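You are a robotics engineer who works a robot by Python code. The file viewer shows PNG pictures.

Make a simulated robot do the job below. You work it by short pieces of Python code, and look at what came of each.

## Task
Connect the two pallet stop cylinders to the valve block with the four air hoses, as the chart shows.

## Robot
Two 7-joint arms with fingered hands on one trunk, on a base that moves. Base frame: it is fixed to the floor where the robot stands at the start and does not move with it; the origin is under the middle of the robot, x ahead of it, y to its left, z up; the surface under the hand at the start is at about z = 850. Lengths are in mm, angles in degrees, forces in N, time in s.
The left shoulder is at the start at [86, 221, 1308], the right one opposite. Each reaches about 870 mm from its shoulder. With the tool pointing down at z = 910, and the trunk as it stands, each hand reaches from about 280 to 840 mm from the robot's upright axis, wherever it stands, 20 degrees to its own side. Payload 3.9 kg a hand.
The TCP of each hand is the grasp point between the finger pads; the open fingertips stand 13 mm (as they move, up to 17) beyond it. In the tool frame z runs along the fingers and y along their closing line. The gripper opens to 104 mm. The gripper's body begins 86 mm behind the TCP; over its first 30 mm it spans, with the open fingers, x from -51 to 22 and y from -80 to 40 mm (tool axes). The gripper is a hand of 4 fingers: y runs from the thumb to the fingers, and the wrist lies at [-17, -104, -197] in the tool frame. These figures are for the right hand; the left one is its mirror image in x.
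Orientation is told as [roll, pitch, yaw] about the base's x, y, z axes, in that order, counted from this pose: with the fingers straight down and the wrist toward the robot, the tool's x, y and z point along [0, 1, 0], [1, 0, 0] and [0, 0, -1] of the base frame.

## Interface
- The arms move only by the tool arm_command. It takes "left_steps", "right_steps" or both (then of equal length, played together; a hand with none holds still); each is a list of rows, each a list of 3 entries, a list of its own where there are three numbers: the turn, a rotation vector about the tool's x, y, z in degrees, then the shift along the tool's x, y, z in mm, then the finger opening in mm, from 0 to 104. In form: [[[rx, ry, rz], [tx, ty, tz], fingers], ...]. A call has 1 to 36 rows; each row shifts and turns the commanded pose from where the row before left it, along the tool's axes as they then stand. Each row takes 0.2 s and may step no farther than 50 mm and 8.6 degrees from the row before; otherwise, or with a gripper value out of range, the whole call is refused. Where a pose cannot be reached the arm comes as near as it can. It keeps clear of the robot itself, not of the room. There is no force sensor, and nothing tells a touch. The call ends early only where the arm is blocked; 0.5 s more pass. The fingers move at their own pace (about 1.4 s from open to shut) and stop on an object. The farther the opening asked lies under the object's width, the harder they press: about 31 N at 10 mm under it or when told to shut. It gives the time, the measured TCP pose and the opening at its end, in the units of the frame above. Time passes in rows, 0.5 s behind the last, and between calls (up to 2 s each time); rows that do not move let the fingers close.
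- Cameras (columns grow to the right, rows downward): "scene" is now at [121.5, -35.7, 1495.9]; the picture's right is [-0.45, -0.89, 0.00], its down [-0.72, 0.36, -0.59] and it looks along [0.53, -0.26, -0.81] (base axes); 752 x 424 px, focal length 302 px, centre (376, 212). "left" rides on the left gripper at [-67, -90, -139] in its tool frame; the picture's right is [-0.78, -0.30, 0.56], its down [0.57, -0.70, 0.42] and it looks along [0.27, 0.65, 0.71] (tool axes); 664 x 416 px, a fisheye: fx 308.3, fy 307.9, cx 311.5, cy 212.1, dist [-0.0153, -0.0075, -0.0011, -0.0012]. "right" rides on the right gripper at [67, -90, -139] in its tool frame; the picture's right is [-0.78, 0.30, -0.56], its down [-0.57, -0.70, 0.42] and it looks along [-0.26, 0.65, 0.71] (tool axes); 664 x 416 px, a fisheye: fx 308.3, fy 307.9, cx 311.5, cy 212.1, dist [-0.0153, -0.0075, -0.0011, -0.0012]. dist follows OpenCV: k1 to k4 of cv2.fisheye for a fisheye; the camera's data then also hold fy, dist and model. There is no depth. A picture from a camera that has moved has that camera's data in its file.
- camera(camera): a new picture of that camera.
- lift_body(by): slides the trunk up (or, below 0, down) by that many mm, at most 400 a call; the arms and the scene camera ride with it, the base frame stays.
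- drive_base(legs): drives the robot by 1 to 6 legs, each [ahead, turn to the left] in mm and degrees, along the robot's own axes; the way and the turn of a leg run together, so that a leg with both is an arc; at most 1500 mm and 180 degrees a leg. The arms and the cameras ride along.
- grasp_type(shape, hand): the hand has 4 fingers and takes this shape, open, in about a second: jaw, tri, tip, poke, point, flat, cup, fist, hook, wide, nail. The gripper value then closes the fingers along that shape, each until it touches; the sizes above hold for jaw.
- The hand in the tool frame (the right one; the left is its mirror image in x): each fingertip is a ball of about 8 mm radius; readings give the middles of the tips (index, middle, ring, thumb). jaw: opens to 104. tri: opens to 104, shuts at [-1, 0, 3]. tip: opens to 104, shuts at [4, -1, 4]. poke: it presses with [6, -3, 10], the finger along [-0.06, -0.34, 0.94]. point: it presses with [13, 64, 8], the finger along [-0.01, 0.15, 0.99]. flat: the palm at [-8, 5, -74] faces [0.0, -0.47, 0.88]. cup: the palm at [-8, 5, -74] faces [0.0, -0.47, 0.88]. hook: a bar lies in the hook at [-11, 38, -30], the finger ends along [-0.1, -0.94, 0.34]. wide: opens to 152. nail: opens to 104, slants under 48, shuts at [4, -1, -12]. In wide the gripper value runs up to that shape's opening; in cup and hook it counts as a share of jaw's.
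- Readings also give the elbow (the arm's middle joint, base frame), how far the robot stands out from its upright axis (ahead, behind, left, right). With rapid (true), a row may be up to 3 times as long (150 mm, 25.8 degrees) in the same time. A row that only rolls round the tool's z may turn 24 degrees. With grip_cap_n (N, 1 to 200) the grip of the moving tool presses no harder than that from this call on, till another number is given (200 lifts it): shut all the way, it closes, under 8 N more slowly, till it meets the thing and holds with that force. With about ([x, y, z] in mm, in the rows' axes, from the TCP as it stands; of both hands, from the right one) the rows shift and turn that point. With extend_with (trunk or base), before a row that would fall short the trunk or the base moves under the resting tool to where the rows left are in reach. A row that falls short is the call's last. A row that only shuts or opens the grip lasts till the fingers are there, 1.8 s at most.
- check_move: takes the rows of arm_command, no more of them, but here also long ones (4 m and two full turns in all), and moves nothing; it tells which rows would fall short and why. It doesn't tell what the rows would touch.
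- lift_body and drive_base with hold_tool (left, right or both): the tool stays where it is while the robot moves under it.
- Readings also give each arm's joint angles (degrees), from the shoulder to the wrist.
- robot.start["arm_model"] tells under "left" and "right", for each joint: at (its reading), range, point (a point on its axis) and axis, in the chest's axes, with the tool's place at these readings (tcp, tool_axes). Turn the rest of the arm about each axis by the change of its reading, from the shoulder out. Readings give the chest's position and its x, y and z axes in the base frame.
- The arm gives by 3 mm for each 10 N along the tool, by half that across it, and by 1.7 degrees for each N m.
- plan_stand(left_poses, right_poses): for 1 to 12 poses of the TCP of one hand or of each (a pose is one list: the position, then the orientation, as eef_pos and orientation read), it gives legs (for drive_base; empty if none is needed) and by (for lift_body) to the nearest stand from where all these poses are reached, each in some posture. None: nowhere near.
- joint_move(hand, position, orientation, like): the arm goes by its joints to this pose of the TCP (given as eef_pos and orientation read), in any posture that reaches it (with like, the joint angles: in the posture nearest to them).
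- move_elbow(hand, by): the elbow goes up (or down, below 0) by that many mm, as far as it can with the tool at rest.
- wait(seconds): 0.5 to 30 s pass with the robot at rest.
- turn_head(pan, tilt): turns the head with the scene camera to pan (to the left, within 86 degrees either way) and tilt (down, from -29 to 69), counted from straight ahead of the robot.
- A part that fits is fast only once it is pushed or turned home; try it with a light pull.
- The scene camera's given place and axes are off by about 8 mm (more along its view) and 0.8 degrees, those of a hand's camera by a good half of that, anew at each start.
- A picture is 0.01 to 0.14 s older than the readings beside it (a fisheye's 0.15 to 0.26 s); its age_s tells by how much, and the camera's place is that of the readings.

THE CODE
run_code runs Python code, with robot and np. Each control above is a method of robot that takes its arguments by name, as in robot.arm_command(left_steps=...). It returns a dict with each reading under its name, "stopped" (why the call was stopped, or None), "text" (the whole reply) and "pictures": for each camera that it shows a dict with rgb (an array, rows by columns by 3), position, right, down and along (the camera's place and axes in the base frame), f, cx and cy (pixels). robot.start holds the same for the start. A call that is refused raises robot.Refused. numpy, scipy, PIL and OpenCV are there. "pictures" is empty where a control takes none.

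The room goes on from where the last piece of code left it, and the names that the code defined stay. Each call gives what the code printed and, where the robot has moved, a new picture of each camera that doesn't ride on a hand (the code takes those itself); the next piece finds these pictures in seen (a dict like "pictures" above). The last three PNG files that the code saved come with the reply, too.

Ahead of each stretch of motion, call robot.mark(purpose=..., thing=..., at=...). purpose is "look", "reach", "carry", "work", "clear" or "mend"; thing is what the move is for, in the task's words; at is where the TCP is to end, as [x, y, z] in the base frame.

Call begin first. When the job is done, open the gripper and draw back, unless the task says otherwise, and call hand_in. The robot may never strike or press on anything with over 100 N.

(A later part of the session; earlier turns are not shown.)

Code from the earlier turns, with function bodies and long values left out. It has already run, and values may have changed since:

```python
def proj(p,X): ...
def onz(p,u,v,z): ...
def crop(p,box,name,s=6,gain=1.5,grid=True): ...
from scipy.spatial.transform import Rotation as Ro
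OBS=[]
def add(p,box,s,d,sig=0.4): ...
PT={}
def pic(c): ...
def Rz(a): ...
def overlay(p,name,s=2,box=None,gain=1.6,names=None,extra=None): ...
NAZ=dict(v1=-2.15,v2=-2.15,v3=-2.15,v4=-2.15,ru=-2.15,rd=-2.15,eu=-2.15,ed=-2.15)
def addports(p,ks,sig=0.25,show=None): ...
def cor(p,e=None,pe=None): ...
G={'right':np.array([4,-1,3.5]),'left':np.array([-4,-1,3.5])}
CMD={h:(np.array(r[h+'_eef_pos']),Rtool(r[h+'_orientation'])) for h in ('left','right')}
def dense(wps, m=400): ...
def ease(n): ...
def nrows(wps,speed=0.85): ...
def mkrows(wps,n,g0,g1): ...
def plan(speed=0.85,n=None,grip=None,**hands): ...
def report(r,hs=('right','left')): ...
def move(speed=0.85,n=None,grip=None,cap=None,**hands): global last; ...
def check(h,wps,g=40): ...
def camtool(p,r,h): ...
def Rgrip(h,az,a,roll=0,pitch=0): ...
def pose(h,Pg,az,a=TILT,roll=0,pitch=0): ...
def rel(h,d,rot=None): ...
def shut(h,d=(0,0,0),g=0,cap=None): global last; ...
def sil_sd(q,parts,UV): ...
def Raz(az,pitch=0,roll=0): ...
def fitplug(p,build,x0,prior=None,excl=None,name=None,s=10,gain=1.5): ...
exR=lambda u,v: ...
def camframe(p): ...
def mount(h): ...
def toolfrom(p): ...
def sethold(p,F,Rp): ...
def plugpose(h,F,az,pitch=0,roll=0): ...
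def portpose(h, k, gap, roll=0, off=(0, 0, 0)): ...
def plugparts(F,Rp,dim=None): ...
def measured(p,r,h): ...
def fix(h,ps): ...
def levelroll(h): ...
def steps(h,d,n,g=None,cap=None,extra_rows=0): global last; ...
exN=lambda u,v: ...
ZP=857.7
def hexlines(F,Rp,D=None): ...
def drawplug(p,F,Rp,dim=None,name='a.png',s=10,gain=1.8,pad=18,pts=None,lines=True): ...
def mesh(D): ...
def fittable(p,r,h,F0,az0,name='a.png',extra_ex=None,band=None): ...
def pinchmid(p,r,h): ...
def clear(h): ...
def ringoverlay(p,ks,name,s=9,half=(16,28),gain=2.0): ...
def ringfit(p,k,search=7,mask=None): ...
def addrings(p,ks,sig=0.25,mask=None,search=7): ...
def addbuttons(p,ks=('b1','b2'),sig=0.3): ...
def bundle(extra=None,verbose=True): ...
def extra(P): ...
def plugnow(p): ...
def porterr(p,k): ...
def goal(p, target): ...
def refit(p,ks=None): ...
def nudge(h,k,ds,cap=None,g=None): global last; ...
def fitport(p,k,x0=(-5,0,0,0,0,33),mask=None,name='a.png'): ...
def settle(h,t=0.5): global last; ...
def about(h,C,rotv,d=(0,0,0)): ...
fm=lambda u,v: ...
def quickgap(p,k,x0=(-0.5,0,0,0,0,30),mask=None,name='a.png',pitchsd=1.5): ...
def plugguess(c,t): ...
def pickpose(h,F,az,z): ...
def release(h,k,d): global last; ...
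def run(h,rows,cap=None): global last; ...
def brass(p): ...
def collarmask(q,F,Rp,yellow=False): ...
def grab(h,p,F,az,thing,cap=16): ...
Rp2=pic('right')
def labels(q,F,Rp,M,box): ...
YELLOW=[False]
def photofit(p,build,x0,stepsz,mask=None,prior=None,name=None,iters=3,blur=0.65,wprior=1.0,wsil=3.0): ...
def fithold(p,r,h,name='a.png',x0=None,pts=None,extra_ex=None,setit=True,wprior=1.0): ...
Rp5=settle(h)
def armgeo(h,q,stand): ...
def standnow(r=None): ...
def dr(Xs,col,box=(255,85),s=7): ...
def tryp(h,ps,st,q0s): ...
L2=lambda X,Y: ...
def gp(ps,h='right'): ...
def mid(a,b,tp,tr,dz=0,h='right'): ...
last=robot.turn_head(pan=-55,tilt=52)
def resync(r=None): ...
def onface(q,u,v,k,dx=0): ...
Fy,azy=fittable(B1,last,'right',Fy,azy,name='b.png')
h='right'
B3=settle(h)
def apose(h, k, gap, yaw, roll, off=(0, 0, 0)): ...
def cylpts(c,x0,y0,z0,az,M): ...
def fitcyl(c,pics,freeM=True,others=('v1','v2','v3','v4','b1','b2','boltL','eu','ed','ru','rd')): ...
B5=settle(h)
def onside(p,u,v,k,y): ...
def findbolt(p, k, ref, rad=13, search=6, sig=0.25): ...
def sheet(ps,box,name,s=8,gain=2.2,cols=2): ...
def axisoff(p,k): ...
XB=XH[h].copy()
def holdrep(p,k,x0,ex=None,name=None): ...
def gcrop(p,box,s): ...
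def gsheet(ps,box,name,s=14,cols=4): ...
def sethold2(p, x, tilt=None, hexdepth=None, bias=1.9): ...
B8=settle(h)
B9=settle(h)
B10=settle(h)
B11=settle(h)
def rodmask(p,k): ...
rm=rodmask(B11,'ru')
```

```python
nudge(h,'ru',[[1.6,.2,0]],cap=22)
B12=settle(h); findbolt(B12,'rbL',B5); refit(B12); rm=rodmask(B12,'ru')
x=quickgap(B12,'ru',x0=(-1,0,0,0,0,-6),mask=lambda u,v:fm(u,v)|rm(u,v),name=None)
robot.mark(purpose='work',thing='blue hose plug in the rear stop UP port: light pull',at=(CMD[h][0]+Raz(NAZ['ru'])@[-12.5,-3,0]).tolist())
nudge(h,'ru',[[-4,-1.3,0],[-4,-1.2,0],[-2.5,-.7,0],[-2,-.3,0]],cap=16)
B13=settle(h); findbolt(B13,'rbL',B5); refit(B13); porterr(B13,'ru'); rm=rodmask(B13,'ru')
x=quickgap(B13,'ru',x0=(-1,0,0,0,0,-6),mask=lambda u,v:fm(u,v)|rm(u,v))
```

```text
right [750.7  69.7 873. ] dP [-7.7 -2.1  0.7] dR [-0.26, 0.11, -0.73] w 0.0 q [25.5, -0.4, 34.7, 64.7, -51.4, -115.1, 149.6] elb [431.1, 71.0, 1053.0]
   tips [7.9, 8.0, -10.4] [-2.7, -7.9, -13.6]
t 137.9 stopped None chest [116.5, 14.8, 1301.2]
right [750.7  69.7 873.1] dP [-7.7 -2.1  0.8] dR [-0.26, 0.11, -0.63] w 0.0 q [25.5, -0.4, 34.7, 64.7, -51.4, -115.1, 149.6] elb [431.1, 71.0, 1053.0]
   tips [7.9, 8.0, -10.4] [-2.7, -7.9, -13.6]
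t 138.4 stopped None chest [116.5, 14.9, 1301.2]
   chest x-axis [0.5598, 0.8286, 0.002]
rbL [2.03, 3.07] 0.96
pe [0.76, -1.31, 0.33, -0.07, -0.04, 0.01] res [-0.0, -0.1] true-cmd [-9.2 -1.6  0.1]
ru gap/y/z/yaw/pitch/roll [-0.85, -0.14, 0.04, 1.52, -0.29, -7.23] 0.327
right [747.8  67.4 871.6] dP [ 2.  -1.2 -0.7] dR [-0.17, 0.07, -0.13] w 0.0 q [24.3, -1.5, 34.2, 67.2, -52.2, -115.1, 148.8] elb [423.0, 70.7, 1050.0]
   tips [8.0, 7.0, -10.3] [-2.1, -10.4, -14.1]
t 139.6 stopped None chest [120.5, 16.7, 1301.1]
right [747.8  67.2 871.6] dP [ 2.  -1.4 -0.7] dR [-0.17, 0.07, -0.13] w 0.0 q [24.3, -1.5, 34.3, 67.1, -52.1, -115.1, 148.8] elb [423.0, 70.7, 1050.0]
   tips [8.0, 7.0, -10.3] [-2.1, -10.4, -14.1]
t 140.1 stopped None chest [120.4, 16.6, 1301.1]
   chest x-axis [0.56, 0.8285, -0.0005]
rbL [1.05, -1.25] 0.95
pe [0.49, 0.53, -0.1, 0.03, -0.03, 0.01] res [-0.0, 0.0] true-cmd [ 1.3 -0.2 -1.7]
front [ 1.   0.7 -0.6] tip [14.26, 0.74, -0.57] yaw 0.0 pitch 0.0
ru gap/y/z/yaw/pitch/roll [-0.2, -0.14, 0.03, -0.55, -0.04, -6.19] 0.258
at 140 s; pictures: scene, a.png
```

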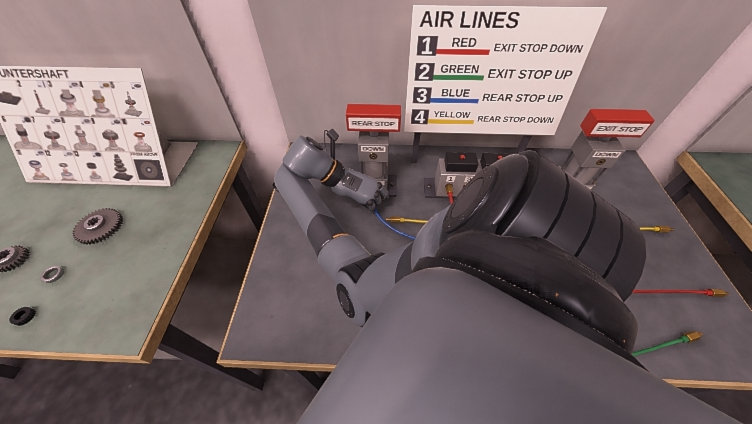

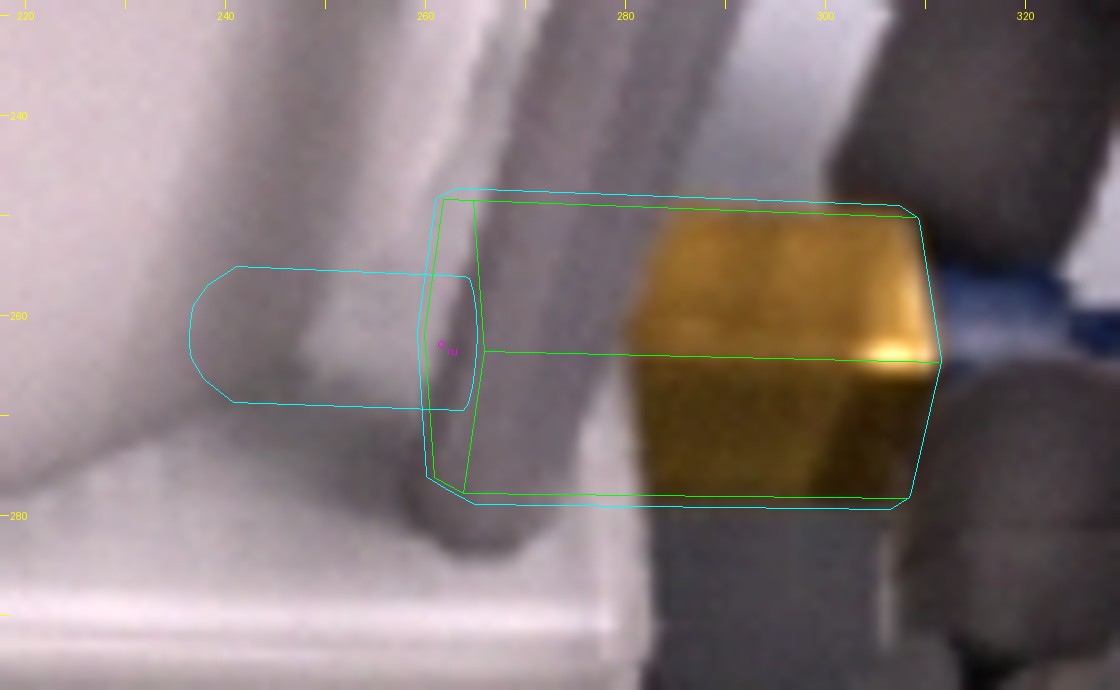

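```python
P,R=CMD[h]; Rn=Raz(NAZ['ru'])
r0=(P+Rn@[2.5,0,0],R); r1=(r0[0]+Rn@[-10,0,1],R); r2=mid((r0[0]+Rn@[-24,3,26],R),(r0[0]+Rn@[-24,3,26],R),0,0)
hv=goal(B13,pickpose(h,Fy,azy,ZP+25)); hv=(hv[0]+[2.5,0,0],hv[1]); up=(hv[0]+[0,0,18],hv[1])
m_=mid(r2,up,.55,.5,10)
check(h,[r0,r1,r2,m_,up,hv],16)
rows=mkrows([r0,r1,r2,m_,up,hv],nrows([r0,r1,r2,m_,up,hv],.8),15,15); print(len(rows))
P_,R_=r0
for r_ in rows:
    P_=P_+R_@r_[1]; R_=R_@Ro.from_rotvec(np.radians(r_[0])).as_matrix()
    print(np.round(P_+R_@G[h]),np.round(P_+R_@[67,-90,-139]),np.round(P_+R_@[20,55,-75]))
```

```text
every row is in reach
right fingertips at the last pose, as now bent (base frame): [[699.0, -1.0, 882.0], [682.0, -32.0, 920.0], [673.0, -50.0, 919.0], [680.0, -6.0, 883.0]]
19
[739.  72. 886.] [ 803.  155. 1016.] [710.  32. 956.]
[729.  74. 903.] [ 792.  158. 1032.] [700.  34. 973.]
[723.  75. 912.] [ 781.  161. 1042.] [696.  33. 982.]
[718.  72. 914.] [ 767.  163. 1044.] [697.  26. 983.]
[715.  67. 915.] [ 753.  161. 1047.] [700.  18. 983.]
[713.  60. 915.] [ 740.  156. 1048.] [704.   8. 984.]
[711.  52. 916.] [ 727.  150. 1050.] [708.  -1. 983.]
[709.  45. 916.] [ 714.  141. 1052.] [713.  -9. 983.]
[707.  37. 916.] [ 701.  132. 1053.] [718. -16. 982.]
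[705.  32. 916.] [ 688.  123. 1054.] [722. -21. 982.]
[702.  26. 916.] [ 675.  113. 1055.] [726. -25. 981.]
[699.  20. 916.] [ 663.  101. 1056.] [729. -29. 980.]
[696.  13. 915.] [ 651.   88. 1056.] [732. -32. 978.]
[693.   8. 913.] [ 641.   75. 1056.] [735. -34. 975.]
[691.   3. 910.] [ 631.   62. 1054.] [738. -34. 972.]
[690.  -0. 907.] [ 624.   49. 1052.] [741. -33. 968.]
[689.  -2. 904.] [ 620.   40. 1049.] [743. -30. 964.]
[689.  -2. 894.] [ 619.   37. 1040.] [744. -28. 955.]
[689.  -2. 884.] [ 619.   37. 1030.] [744. -28. 945.]
at 140 s; pictures: scene
```

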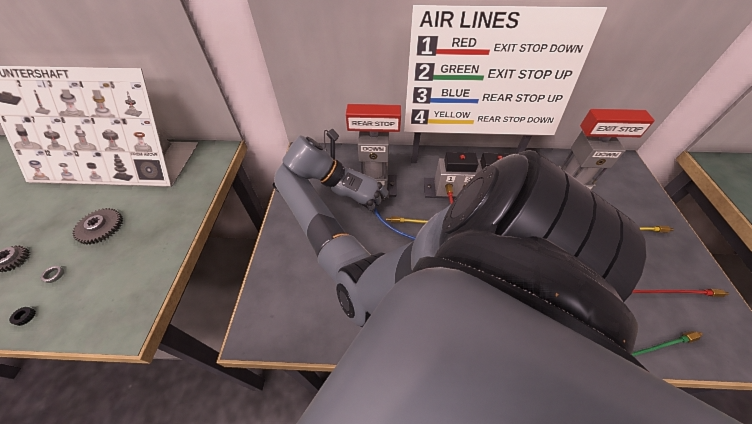

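```python
def relg(ps,d,yaw=0,h='right'):
    R2=Rz(yaw)@ps[1]; return (gp(ps,h)+np.array(d,float)-R2@G[h],R2)
r1=relg(r0,Rn@[-11,0,1]); r2=relg(r0,Rn@[-28,2,17],9)
m_=mid(r2,up,.5,.5,14)
check(h,[r0,r1,r2,m_,up,hv],16)
wp=[r0,r1,r2,m_,up,hv]; rows=mkrows(wp,nrows(wp,.8),15,15); P_,R_=r0
for r_ in rows[:8]:
    P_=P_+R_@r_[1]; R_=R_@Ro.from_rotvec(np.radians(r_[0])).as_matrix()
    print(np.round(P_+R_@G[h]),np.round(P_+R_@[67,-90,-139]))
```

```text
every row is in reach
right fingertips at the last pose, as now bent (base frame): [[699.0, -1.0, 882.0], [682.0, -32.0, 920.0], [673.0, -50.0, 920.0], [680.0, -6.0, 883.0]]
[740.  72. 886.] [ 803.  155. 1015.]
[730.  73. 891.] [ 789.  160. 1021.]
[722.  74. 901.] [ 773.  166. 1031.]
[718.  73. 905.] [ 759.  169. 1036.]
[715.  70. 909.] [ 746.  167. 1040.]
[713.  64. 911.] [ 733.  163. 1044.]
[711.  58. 914.] [ 721.  156. 1047.]
[709.  50. 915.] [ 708.  148. 1050.]
at 140 s; pictures: scene
```

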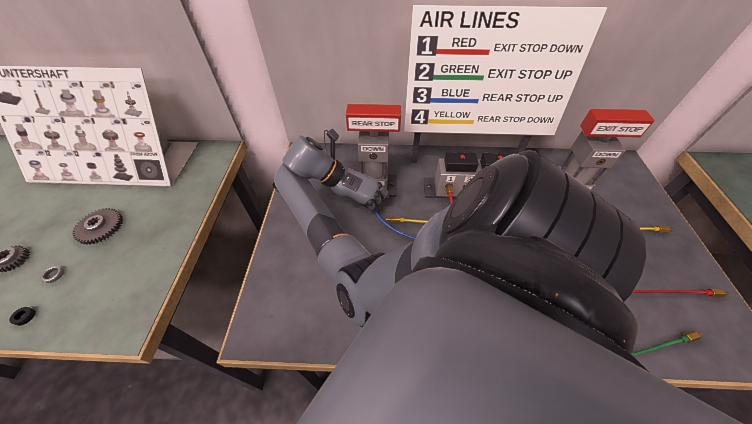

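```python
robot.mark(purpose='clear',thing='blue hose plug in the rear stop UP port',at=r2[0].tolist())
P,R=CMD[h]
run(h,[[[0,0,0],(R.T@(r0[0]-P)).tolist(),0],[[0,0,0],[0,0,0],22]]); CMD[h]=r0; print(last['right_gripper_width'])
robot.mark(purpose='reach',thing='yellow hose plug',at=hv[0].tolist())
move(right=[r1,r2,m_,up,hv],speed=.8)
Y1=settle(h); addrings(Y1,['v3','v4']); addbuttons(Y1); refit(Y1)
YELLOW[0]=True
Fy2,azy2=fittable(Y1,last,h,Fy,azy,name='a.png')
overlay(Y1,'b.png',s=2,gain=1.6,names=['ru','rd','b1','b2','rbL','rbR','rlUa','rlUb','rlUc','rlUd','rqFL','rqFR'])
```

```text
24.2
right [691.1  -1.7 870.2] dP [ 0.7 -0.3 -1. ] dR [0.03, -0.17, -0.08] w 24.1 q [-45.9, 22.3, 7.0, 124.6, -4.7, -53.9, 89.1] elb [307.4, -268.1, 1105.0]
   tips [9.9, 17.8, -11.6] [-0.5, -19.9, -13.1]
t 145.6 stopped None chest [119.2, 14.9, 1300.8]
right [691.   -1.5 870.5] dP [ 0.6 -0.1 -0.7] dR [0.03, -0.17, -0.08] w 24.1 q [-45.9, 22.2, 7.0, 124.6, -4.7, -53.9, 89.1] elb [307.4, -268.1, 1105.0]
   tips [9.9, 17.8, -11.6] [-0.5, -19.9, -13.1]
t 146.1 stopped None chest [119.1, 14.9, 1300.8]
   chest x-axis [0.56, 0.8285, -0.0001]
v3 [0.59, 1.78] 0.9 True; v4 [0.04, 2.11] 0.97 True; 
b1 [0.08, 2.58]; b2 [0.21, 2.2]; 
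pe [0.23, 0.62, 1.15, 0.05, -0.17, 0.14] res [-1.6, 1.1, 0.4, -0.8, 1.0, -0.3, -0.0, -0.3] true-cmd [-0.5  1.8 -1.7]
table fit [692.27, 28.12, 85.88] 0.236 [692.28, 28.59, 86.18] 0.17
at 146 s; pictures: scene, a.png, b.png
```

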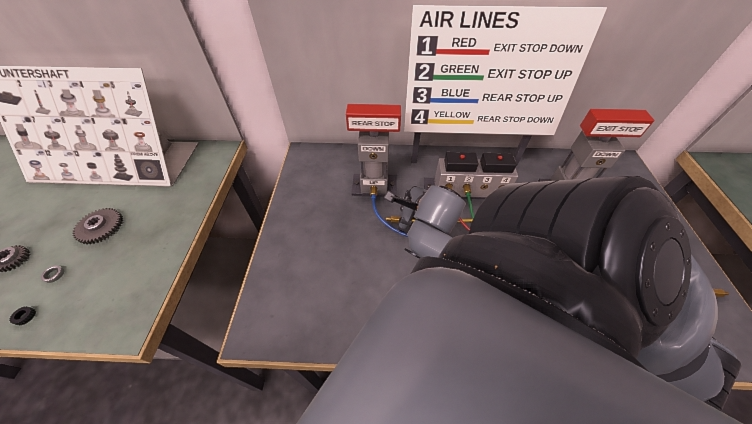

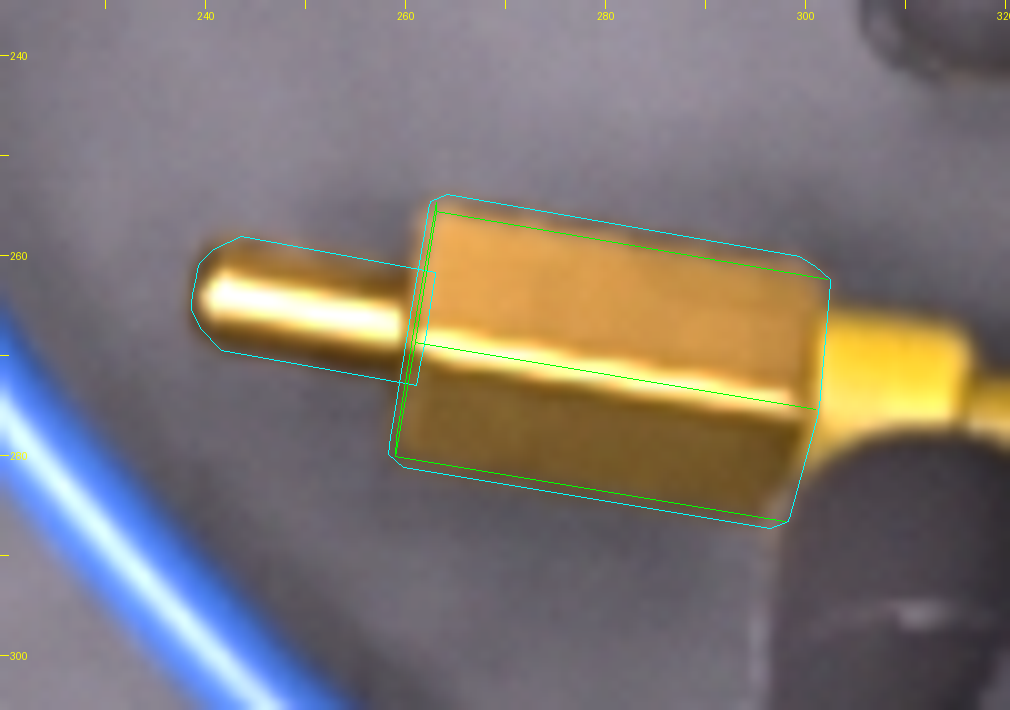

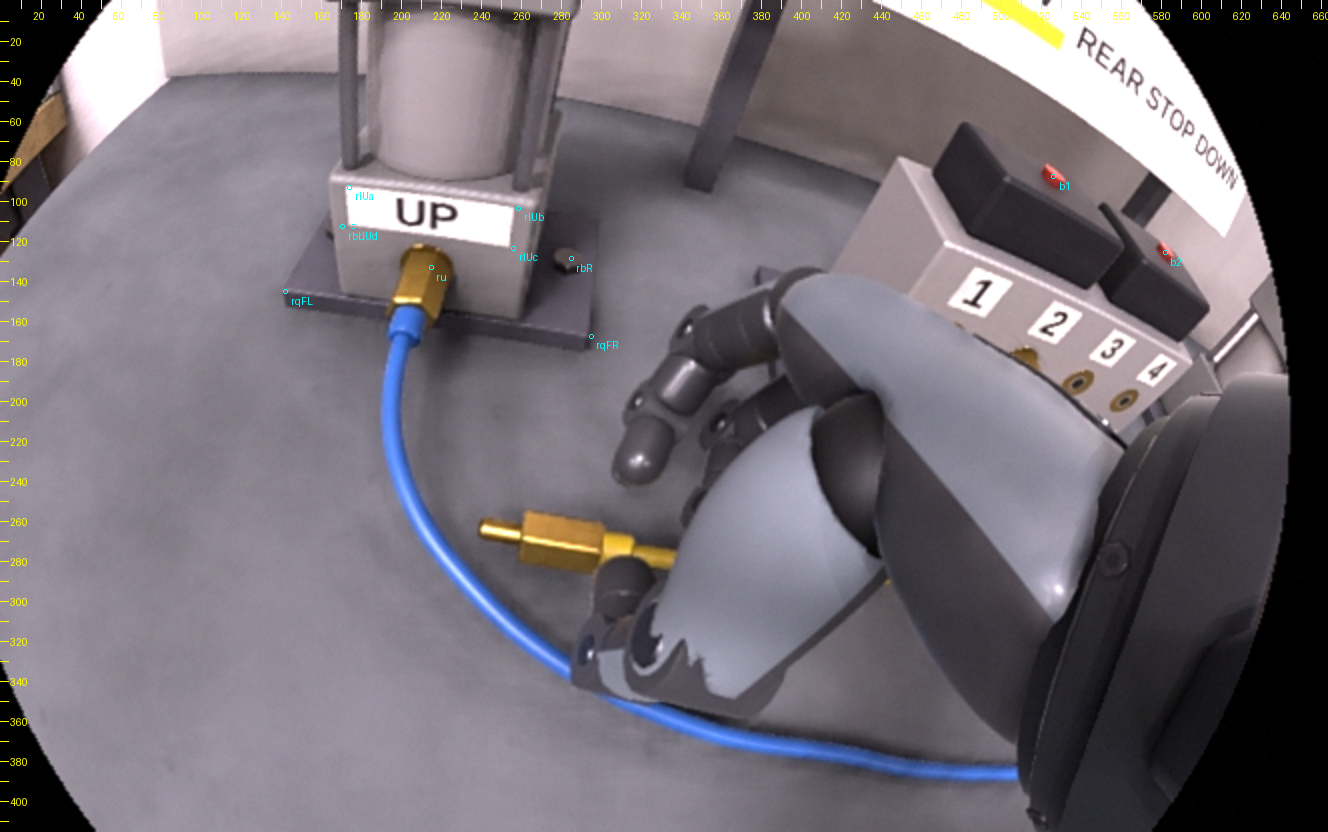

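```python
crop(Y1,(135,80,305,180),'a.png',s=8,gain=1.6)
```

```text
at 146 s; pictures: a.png
```

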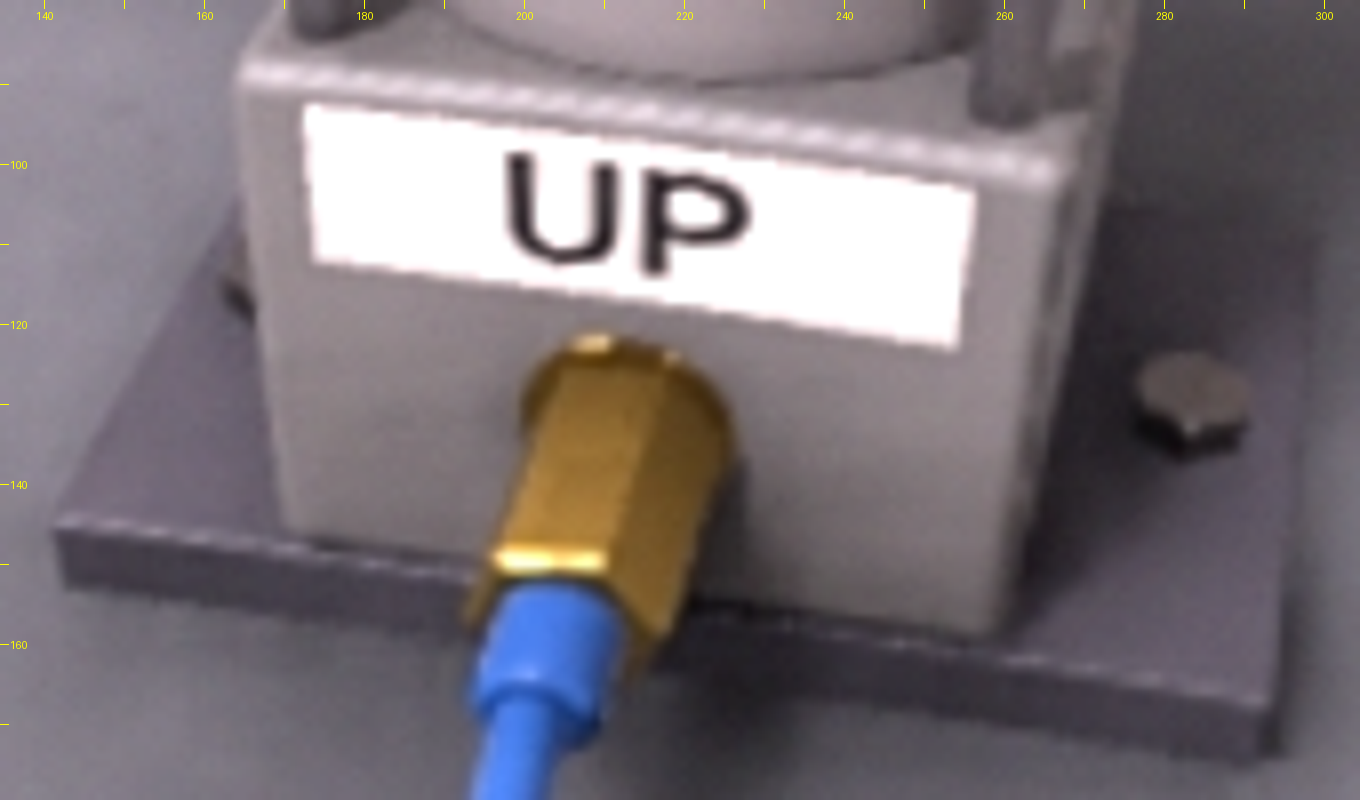

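```python
add(Y1,(135,80),8,dict(rbR=(1192,387),rlUa=(304,103),rlUb=(976,189),rlUc=(957,351),rlUd=(315,260)),0.3)
add(Y1,(135,80),8,dict(rqFL=(51,521),rqFR=(1278,701)),0.6)
for i,o in enumerate(OBS):
    if o[0] is Y1 and o[1] in('v3','v4','b1','b2'): OBS[i]=o[:4]+(1.0,)
refit(Y1)
Fy2,azy2=fittable(Y1,last,h,Fy2,azy2,name='a.png')
q=cor(Y1)
for uv in [(215,275),(250,312),(283,335),(330,357),(380,370)]: print([np.round(onz(q,*uv,z)).tolist() for z in (853,870)])
ps=pickpose(h,Fy2,azy2,855.8); print('thumb',ps[0]+ps[1]@[0,-20,-13],'IP',ps[0]+ps[1]@[11,-48,-30])
```

```text
pe [0.94, -0.77, 1.12, -0.03, 0.02, 0.19] res [-0.9, 0.3, -0.2, -0.1, -0.1, -0.5, -0.1, -0.2, 0.5, 0.8, -0.8, 0.3, 1.0, -0.3, 0.2, -1.7, 0.3, 0.7, -0.5, 0.1, -1.6, 0.0] true-cmd [-0.3  0.3 -2. ]
table fit [692.33, 26.58, 85.95] 0.235 [692.33, 27.08, 86.33] 0.172
[[685.0, 54.0, 853.0], [679.0, 52.0, 870.0]]
[[665.0, 31.0, 853.0], [660.0, 31.0, 870.0]]
[[653.0, 11.0, 853.0], [649.0, 13.0, 870.0]]
[[641.0, -17.0, 853.0], [638.0, -12.0, 870.0]]
[[632.0, -48.0, 853.0], [630.0, -40.0, 870.0]]
thumb [672.    1.  855.8] IP [648.6  14.7 877.2]
at 146 s; pictures: a.png
```

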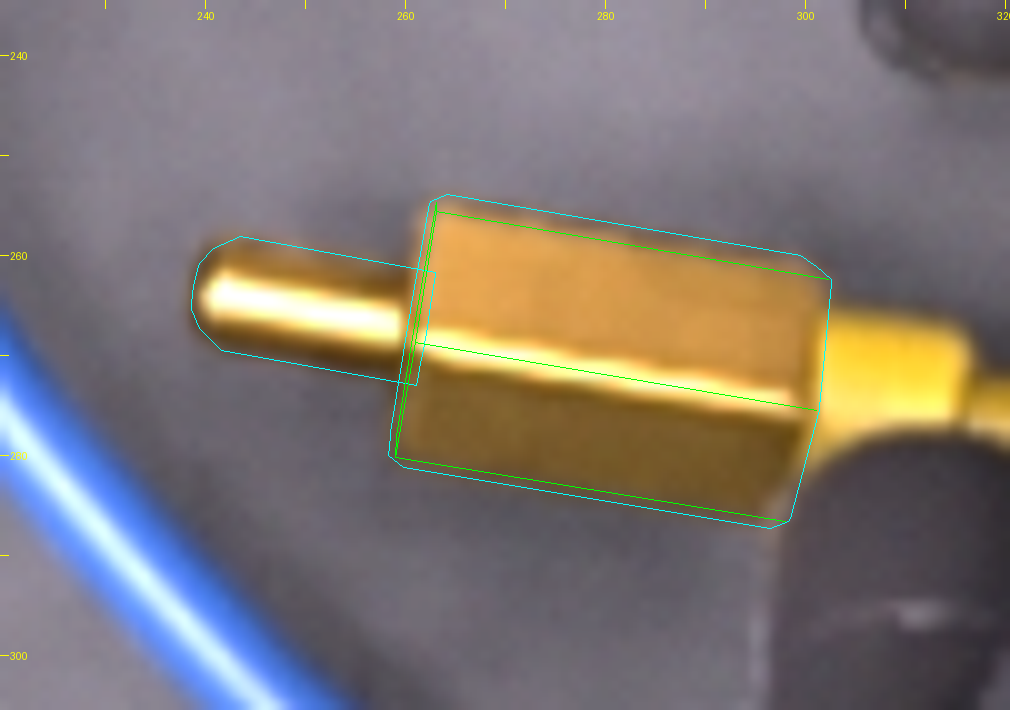

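```python
grab(h,Y1,Fy2,azy2,'yellow hose plug')
Y2=settle(h); addrings(Y2,['v3','v4'],sig=.8); addbuttons(Y2,sig=.8); refit(Y2)
x,F,Rp=fithold(Y2,last,h,'a.png',x0=XB.copy()); print(F); clear(h)
gsheet([Rp2,B3,Rp5,Y2],(251,243,277,285),'b.png')
overlay(Y2,'c.png',s=2,gain=1.6,names=['ru','rd'])
```

```text
right [692.2  -2.  847. ] dP [0.3 0.  1. ] dR [0.09, 0.15, -0.07] w 5.1 q [-43.5, 19.9, 5.6, 120.1, -8.9, -53.2, 92.0] elb [305.3, -258.2, 1093.1]
   tips [8.3, 6.1, -12.6] [0.5, -14.0, -13.8]
t 149.4 stopped None chest [117.9, 15.7, 1301.1]
right [692.1  -3.3 860.4] dP [ 0.2 -1.3  0.4] dR [-0.04, 0.09, -0.07] w 2.7 q [-44.3, 20.4, 6.4, 122.6, -7.6, -54.9, 91.2] elb [303.2, -260.3, 1094.9]
   tips [7.9, 6.9, -11.2] [-0.1, -13.3, -13.0]
t 150.8 stopped None chest [120.2, 15.1, 1299.9]
right [692.1  -3.2 860.4] dP [ 0.2 -1.2  0.4] dR [-0.04, 0.09, -0.07] w 2.7 q [-44.3, 20.4, 6.4, 122.6, -7.6, -54.9, 91.2] elb [303.2, -260.3, 1094.9]
   tips [7.9, 6.9, -11.2] [-0.1, -13.3, -13.0]
t 151.3 stopped None chest [120.2, 15.2, 1299.9]
   chest x-axis [0.56, 0.8285, 0.0]
v3 [2.29, 1.07] 0.95 True; v4 [1.95, 1.01] 0.97 True; 
b1 [2.31, 1.79]; b2 [1.77, 1.42]; 
pe [0.87, 1.28, -0.12, 0.09, -0.03, 0.13] res [-0.5, 0.2, -0.3, 0.2, 0.1, -0.5, 0.1, -0.2] true-cmd [ 1.  -0.3 -1.3]
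hold [30.78, 3.67, -2.6, 5.42, 3.36, 2.43] 0.177 prior [-1.68, -2.6]
[689.9  28.4 869.1]
thumb IP [-13.2  35.   26.8] MP [-16.5  39.2  53. ] cam [ 18.7  59.9 151.9]
at 151 s; pictures: scene, a.png, b.png, c.png
```

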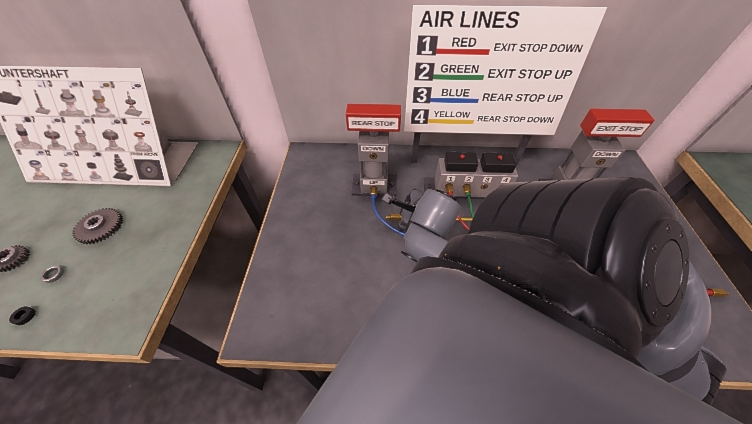

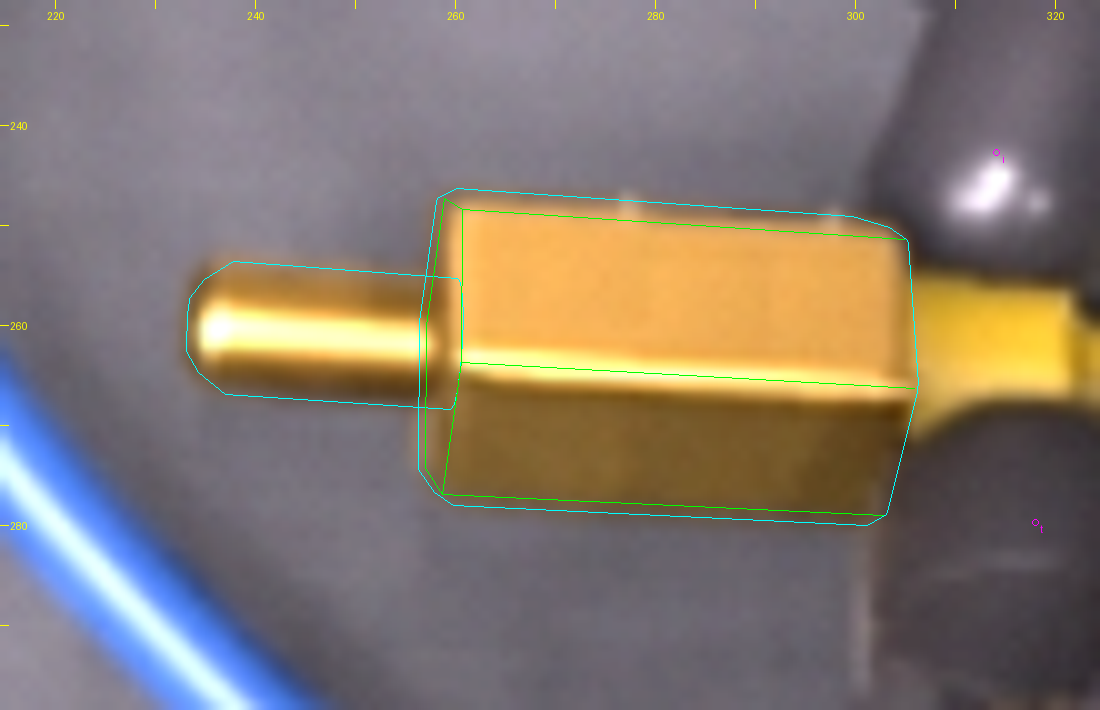

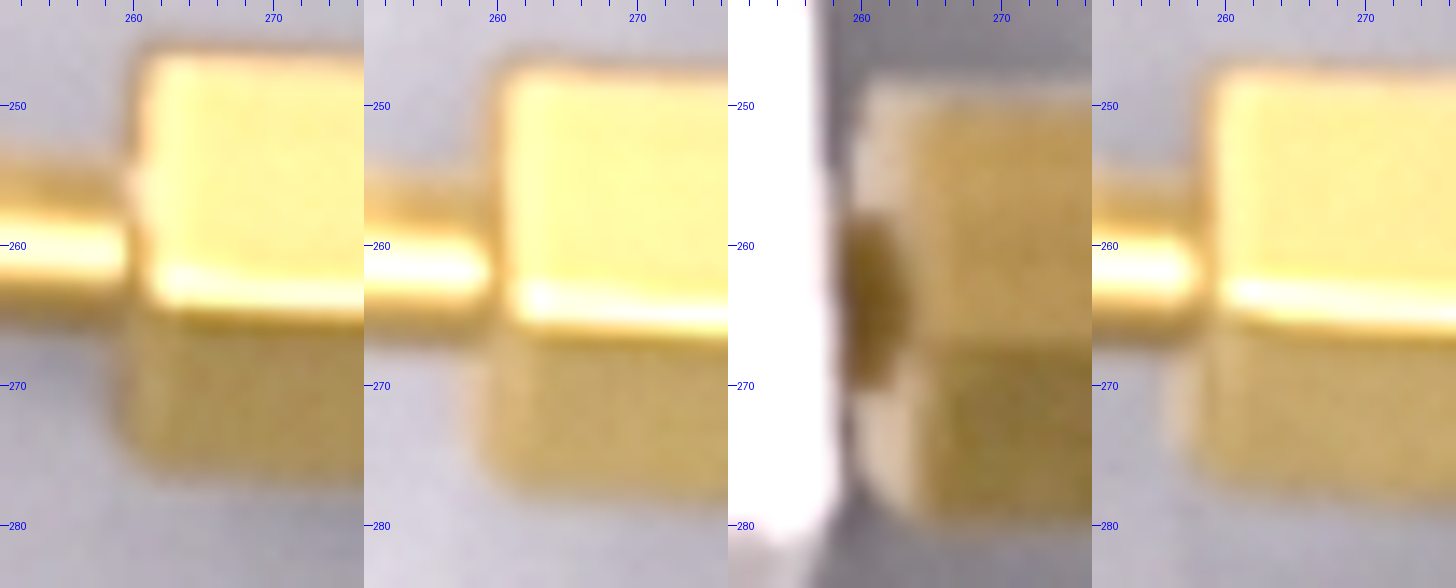

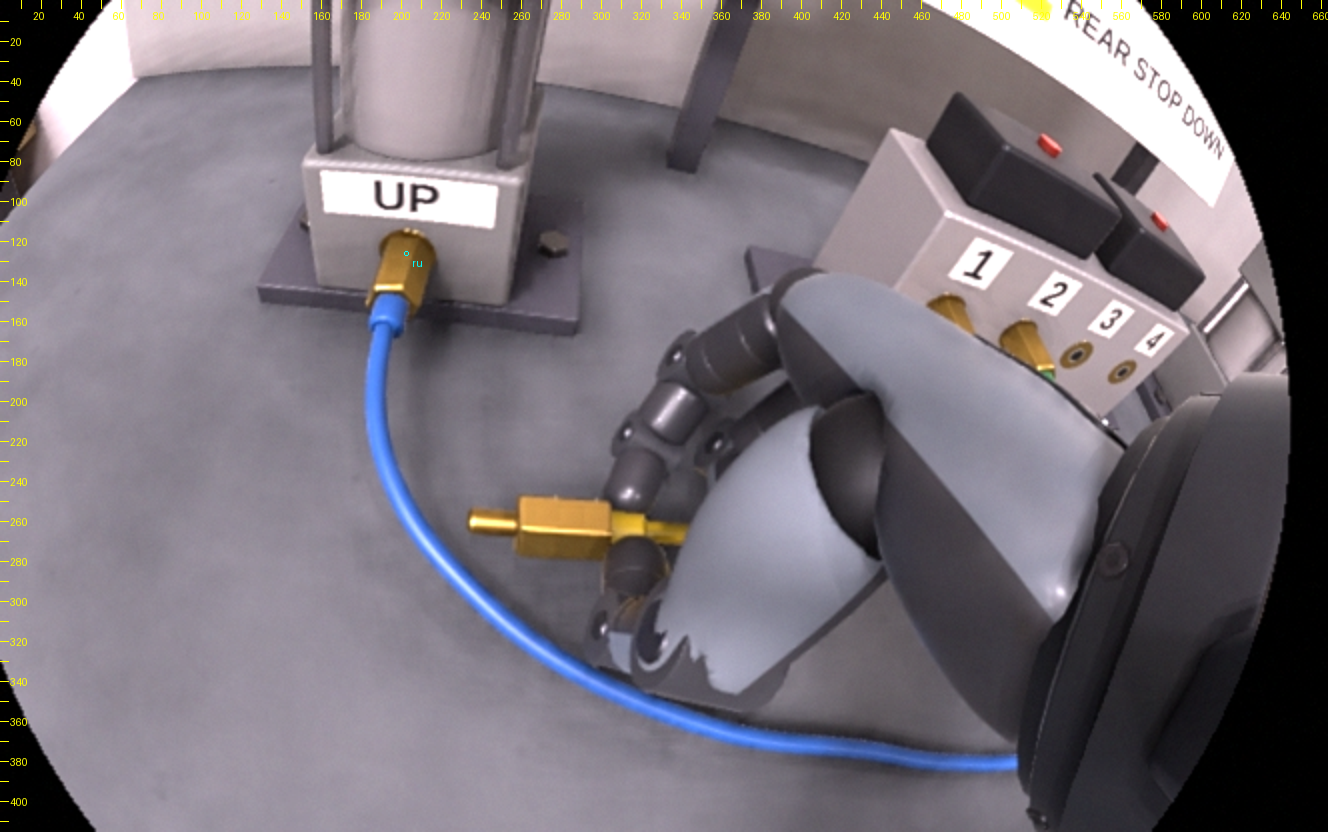

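```python
sethold2(Y2,x,tilt=7.0,hexdepth=0.6)
a0=CMD[h]; a1=(a0[0]+[0,0,30],a0[1])
for ROLL in (-22,-28,-33):
    ap=goal(Y2,apose(h,'rd',45,16,ROLL,(0,-2,0))); pr=goal(Y2,portpose(h,'rd',17,ROLL)); fin=goal(Y2,portpose(h,'rd',-10,ROLL))
    m_=mid(a1,ap,.6,.45,8); print(ROLL,'cam',Raz(-1.6).T@(fin[0]+fin[1]@[67,-90,-139]-PT['rd']))
    check(h,[a1,m_,ap,pr,fin],0)
```

```text
e [0.0, 0.39, 0.92] fit tilt 5.2 hexdepth -2.04 -> [31.0, 4.79, 0.19] yaw 6.1 pitch 5.0
-22 cam [ 34.2 108.4 116.7]
right hand would fall short: row 4, 5 (row 4: the arm would meet the robot's body; short by 27.0 mm and 17.0 degrees; another posture of the arm reaches the last pose; with extend_with the robot looks for a place from which the rows are in reach)
right fingertips at the last pose, as now bent (base frame): [[756.0, 62.0, 1001.0], [731.0, 94.0, 1032.0], [715.0, 105.0, 1029.0], [757.0, 82.0, 995.0]]
-28 cam [ 34.2 119.9 104.8]
right hand would fall short: row 4, 5 (row 4: the arm would meet the robot's body; short by 27.0 mm and 17.0 degrees; another posture of the arm reaches the last pose; with extend_with the robot looks for a place from which the rows are in reach)
right fingertips at the last pose, as now bent (base frame): [[756.0, 62.0, 1002.0], [731.0, 98.0, 1029.0], [715.0, 109.0, 1026.0], [757.0, 82.0, 994.0]]
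-33 cam [ 34.2 128.4  94. ]
right hand would fall short: row 4, 5 (row 4: the arm would meet the robot's body; short by 26.0 mm and 16.0 degrees; another posture of the arm reaches the last pose; with extend_with the robot looks for a place from which the rows are in reach)
right fingertips at the last pose, as now bent (base frame): [[756.0, 63.0, 1003.0], [732.0, 100.0, 1027.0], [715.0, 111.0, 1023.0], [757.0, 82.0, 993.0]]
at 151 s; pictures: scene
```

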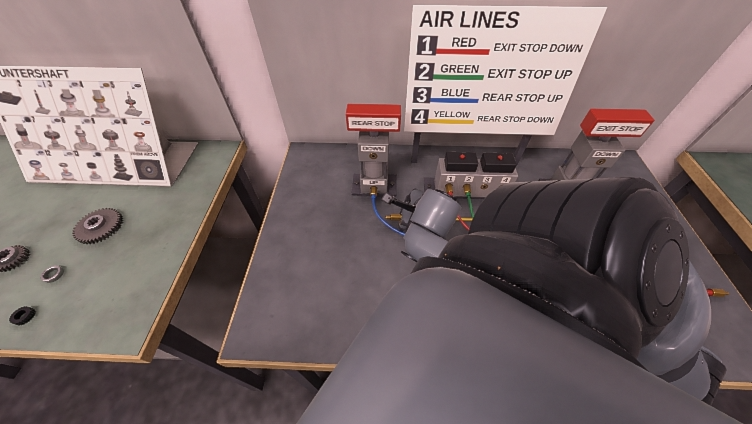

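```python
sh=lambda ps,dz:(ps[0]-[0,0,dz],ps[1])
for dz in (115,135):
  for ROLL in (-22,-28):
    ap=sh(goal(Y2,apose(h,'rd',45,16,ROLL,(0,-2,0))),dz); pr=sh(goal(Y2,portpose(h,'rd',17,ROLL)),dz); fin=sh(goal(Y2,portpose(h,'rd',-12,ROLL)),dz)
    m_=mid(a0,ap,.6,.45,8); print(dz,ROLL)
    check(h,[m_,ap,pr,fin],0)
```

```text
115 -22
every row is in reach
right fingertips at the last pose, as now bent (base frame): [[758.0, 62.0, 886.0], [733.0, 94.0, 916.0], [716.0, 105.0, 914.0], [759.0, 82.0, 879.0]]
115 -28
every row is in reach
right fingertips at the last pose, as now bent (base frame): [[758.0, 62.0, 887.0], [733.0, 98.0, 914.0], [717.0, 109.0, 911.0], [759.0, 82.0, 878.0]]
135 -22
every row is in reach
right fingertips at the last pose, as now bent (base frame): [[758.0, 62.0, 866.0], [733.0, 94.0, 897.0], [716.0, 105.0, 894.0], [759.0, 82.0, 860.0]]
135 -28
every row is in reach
right fingertips at the last pose, as now bent (base frame): [[758.0, 62.0, 867.0], [733.0, 98.0, 894.0], [717.0, 109.0, 891.0], [759.0, 82.0, 859.0]]
at 151 s; pictures: scene
```

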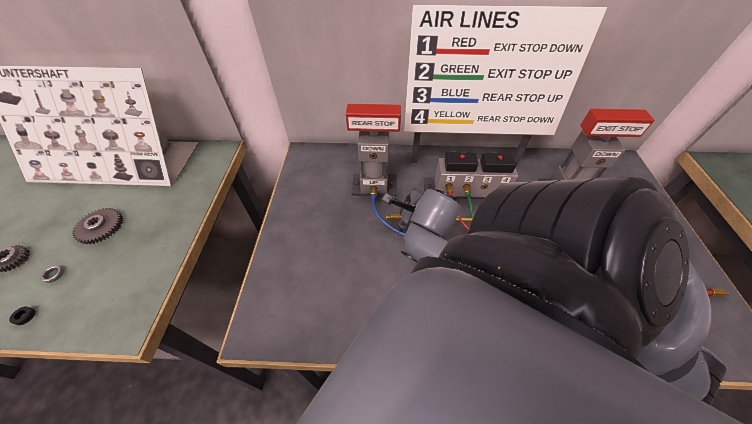

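```python
ROLL=-28
ap=goal(Y2,apose(h,'rd',45,16,ROLL,(0,-2,0)))
robot.mark(purpose='carry',thing='yellow hose plug to the rear stop DOWN port',at=ap[0].tolist())
z0=last['chest position'][2]
last=robot.lift_body(by=125); print(last['stopped'],last['chest position'][2]-z0)
for h_ in CMD: CMD[h_]=(CMD[h_][0]+[0,0,125],CMD[h_][1])
report(last)
Y3=pic(h); addrings(Y3,['rd']); refit(Y3)
overlay(Y3,'c.png',s=2,gain=1.6,names=['ru','rd','rlDa','rlDb','rlDc','rlDd'])
x,F,Rp=fithold(Y3,last,h,'a.png',x0=XB.copy(),setit=False)
gsheet([Y2,B5,Rp5,Y3],(251,243,277,285),'b.png')
```

```text
None 125.89999999999986
right [692.4  -3.4 984.3] dP [ 0.5 -1.4 -0.7] dR [0.04, 0.28, -0.17] w 2.3 q [-44.4, 20.7, 6.3, 122.6, -7.6, -54.8, 91.6] elb [305.2, -260.0, 1219.4]
   tips [7.9, 6.9, -11.2] [-0.6, -12.1, -14.9]
left [  74.3  573.8 1274.7] dP [ 1.7 -1.2 -0.6] dR [-0.07, 0.07, 0.0] w 98.2 q [-1.1, 43.7, 22.9, 141.2, 55.4, -100.9, 14.8] elb [-190.9, 333.1, 1225.9]
   tips [-11.7, 58.3, 3.4] [-0.2, -60.1, 0.6]
t 153.3 stopped None chest [119.2, 15.1, 1425.8]
rd [0.3, 0.9] 0.97 True; 
pe [0.29, 0.21, 0.36, 0.02, -0.04, 0.01] res [-0.0, -0.0] true-cmd [-0.6 -0.8 -1.2]
hold [29.15, 2.53, 7.5, 3.63, 23.66, 8.06] 0.197 prior [-1.37, -2.64]
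at 153 s; pictures: scene, c.png, a.png, b.png
```

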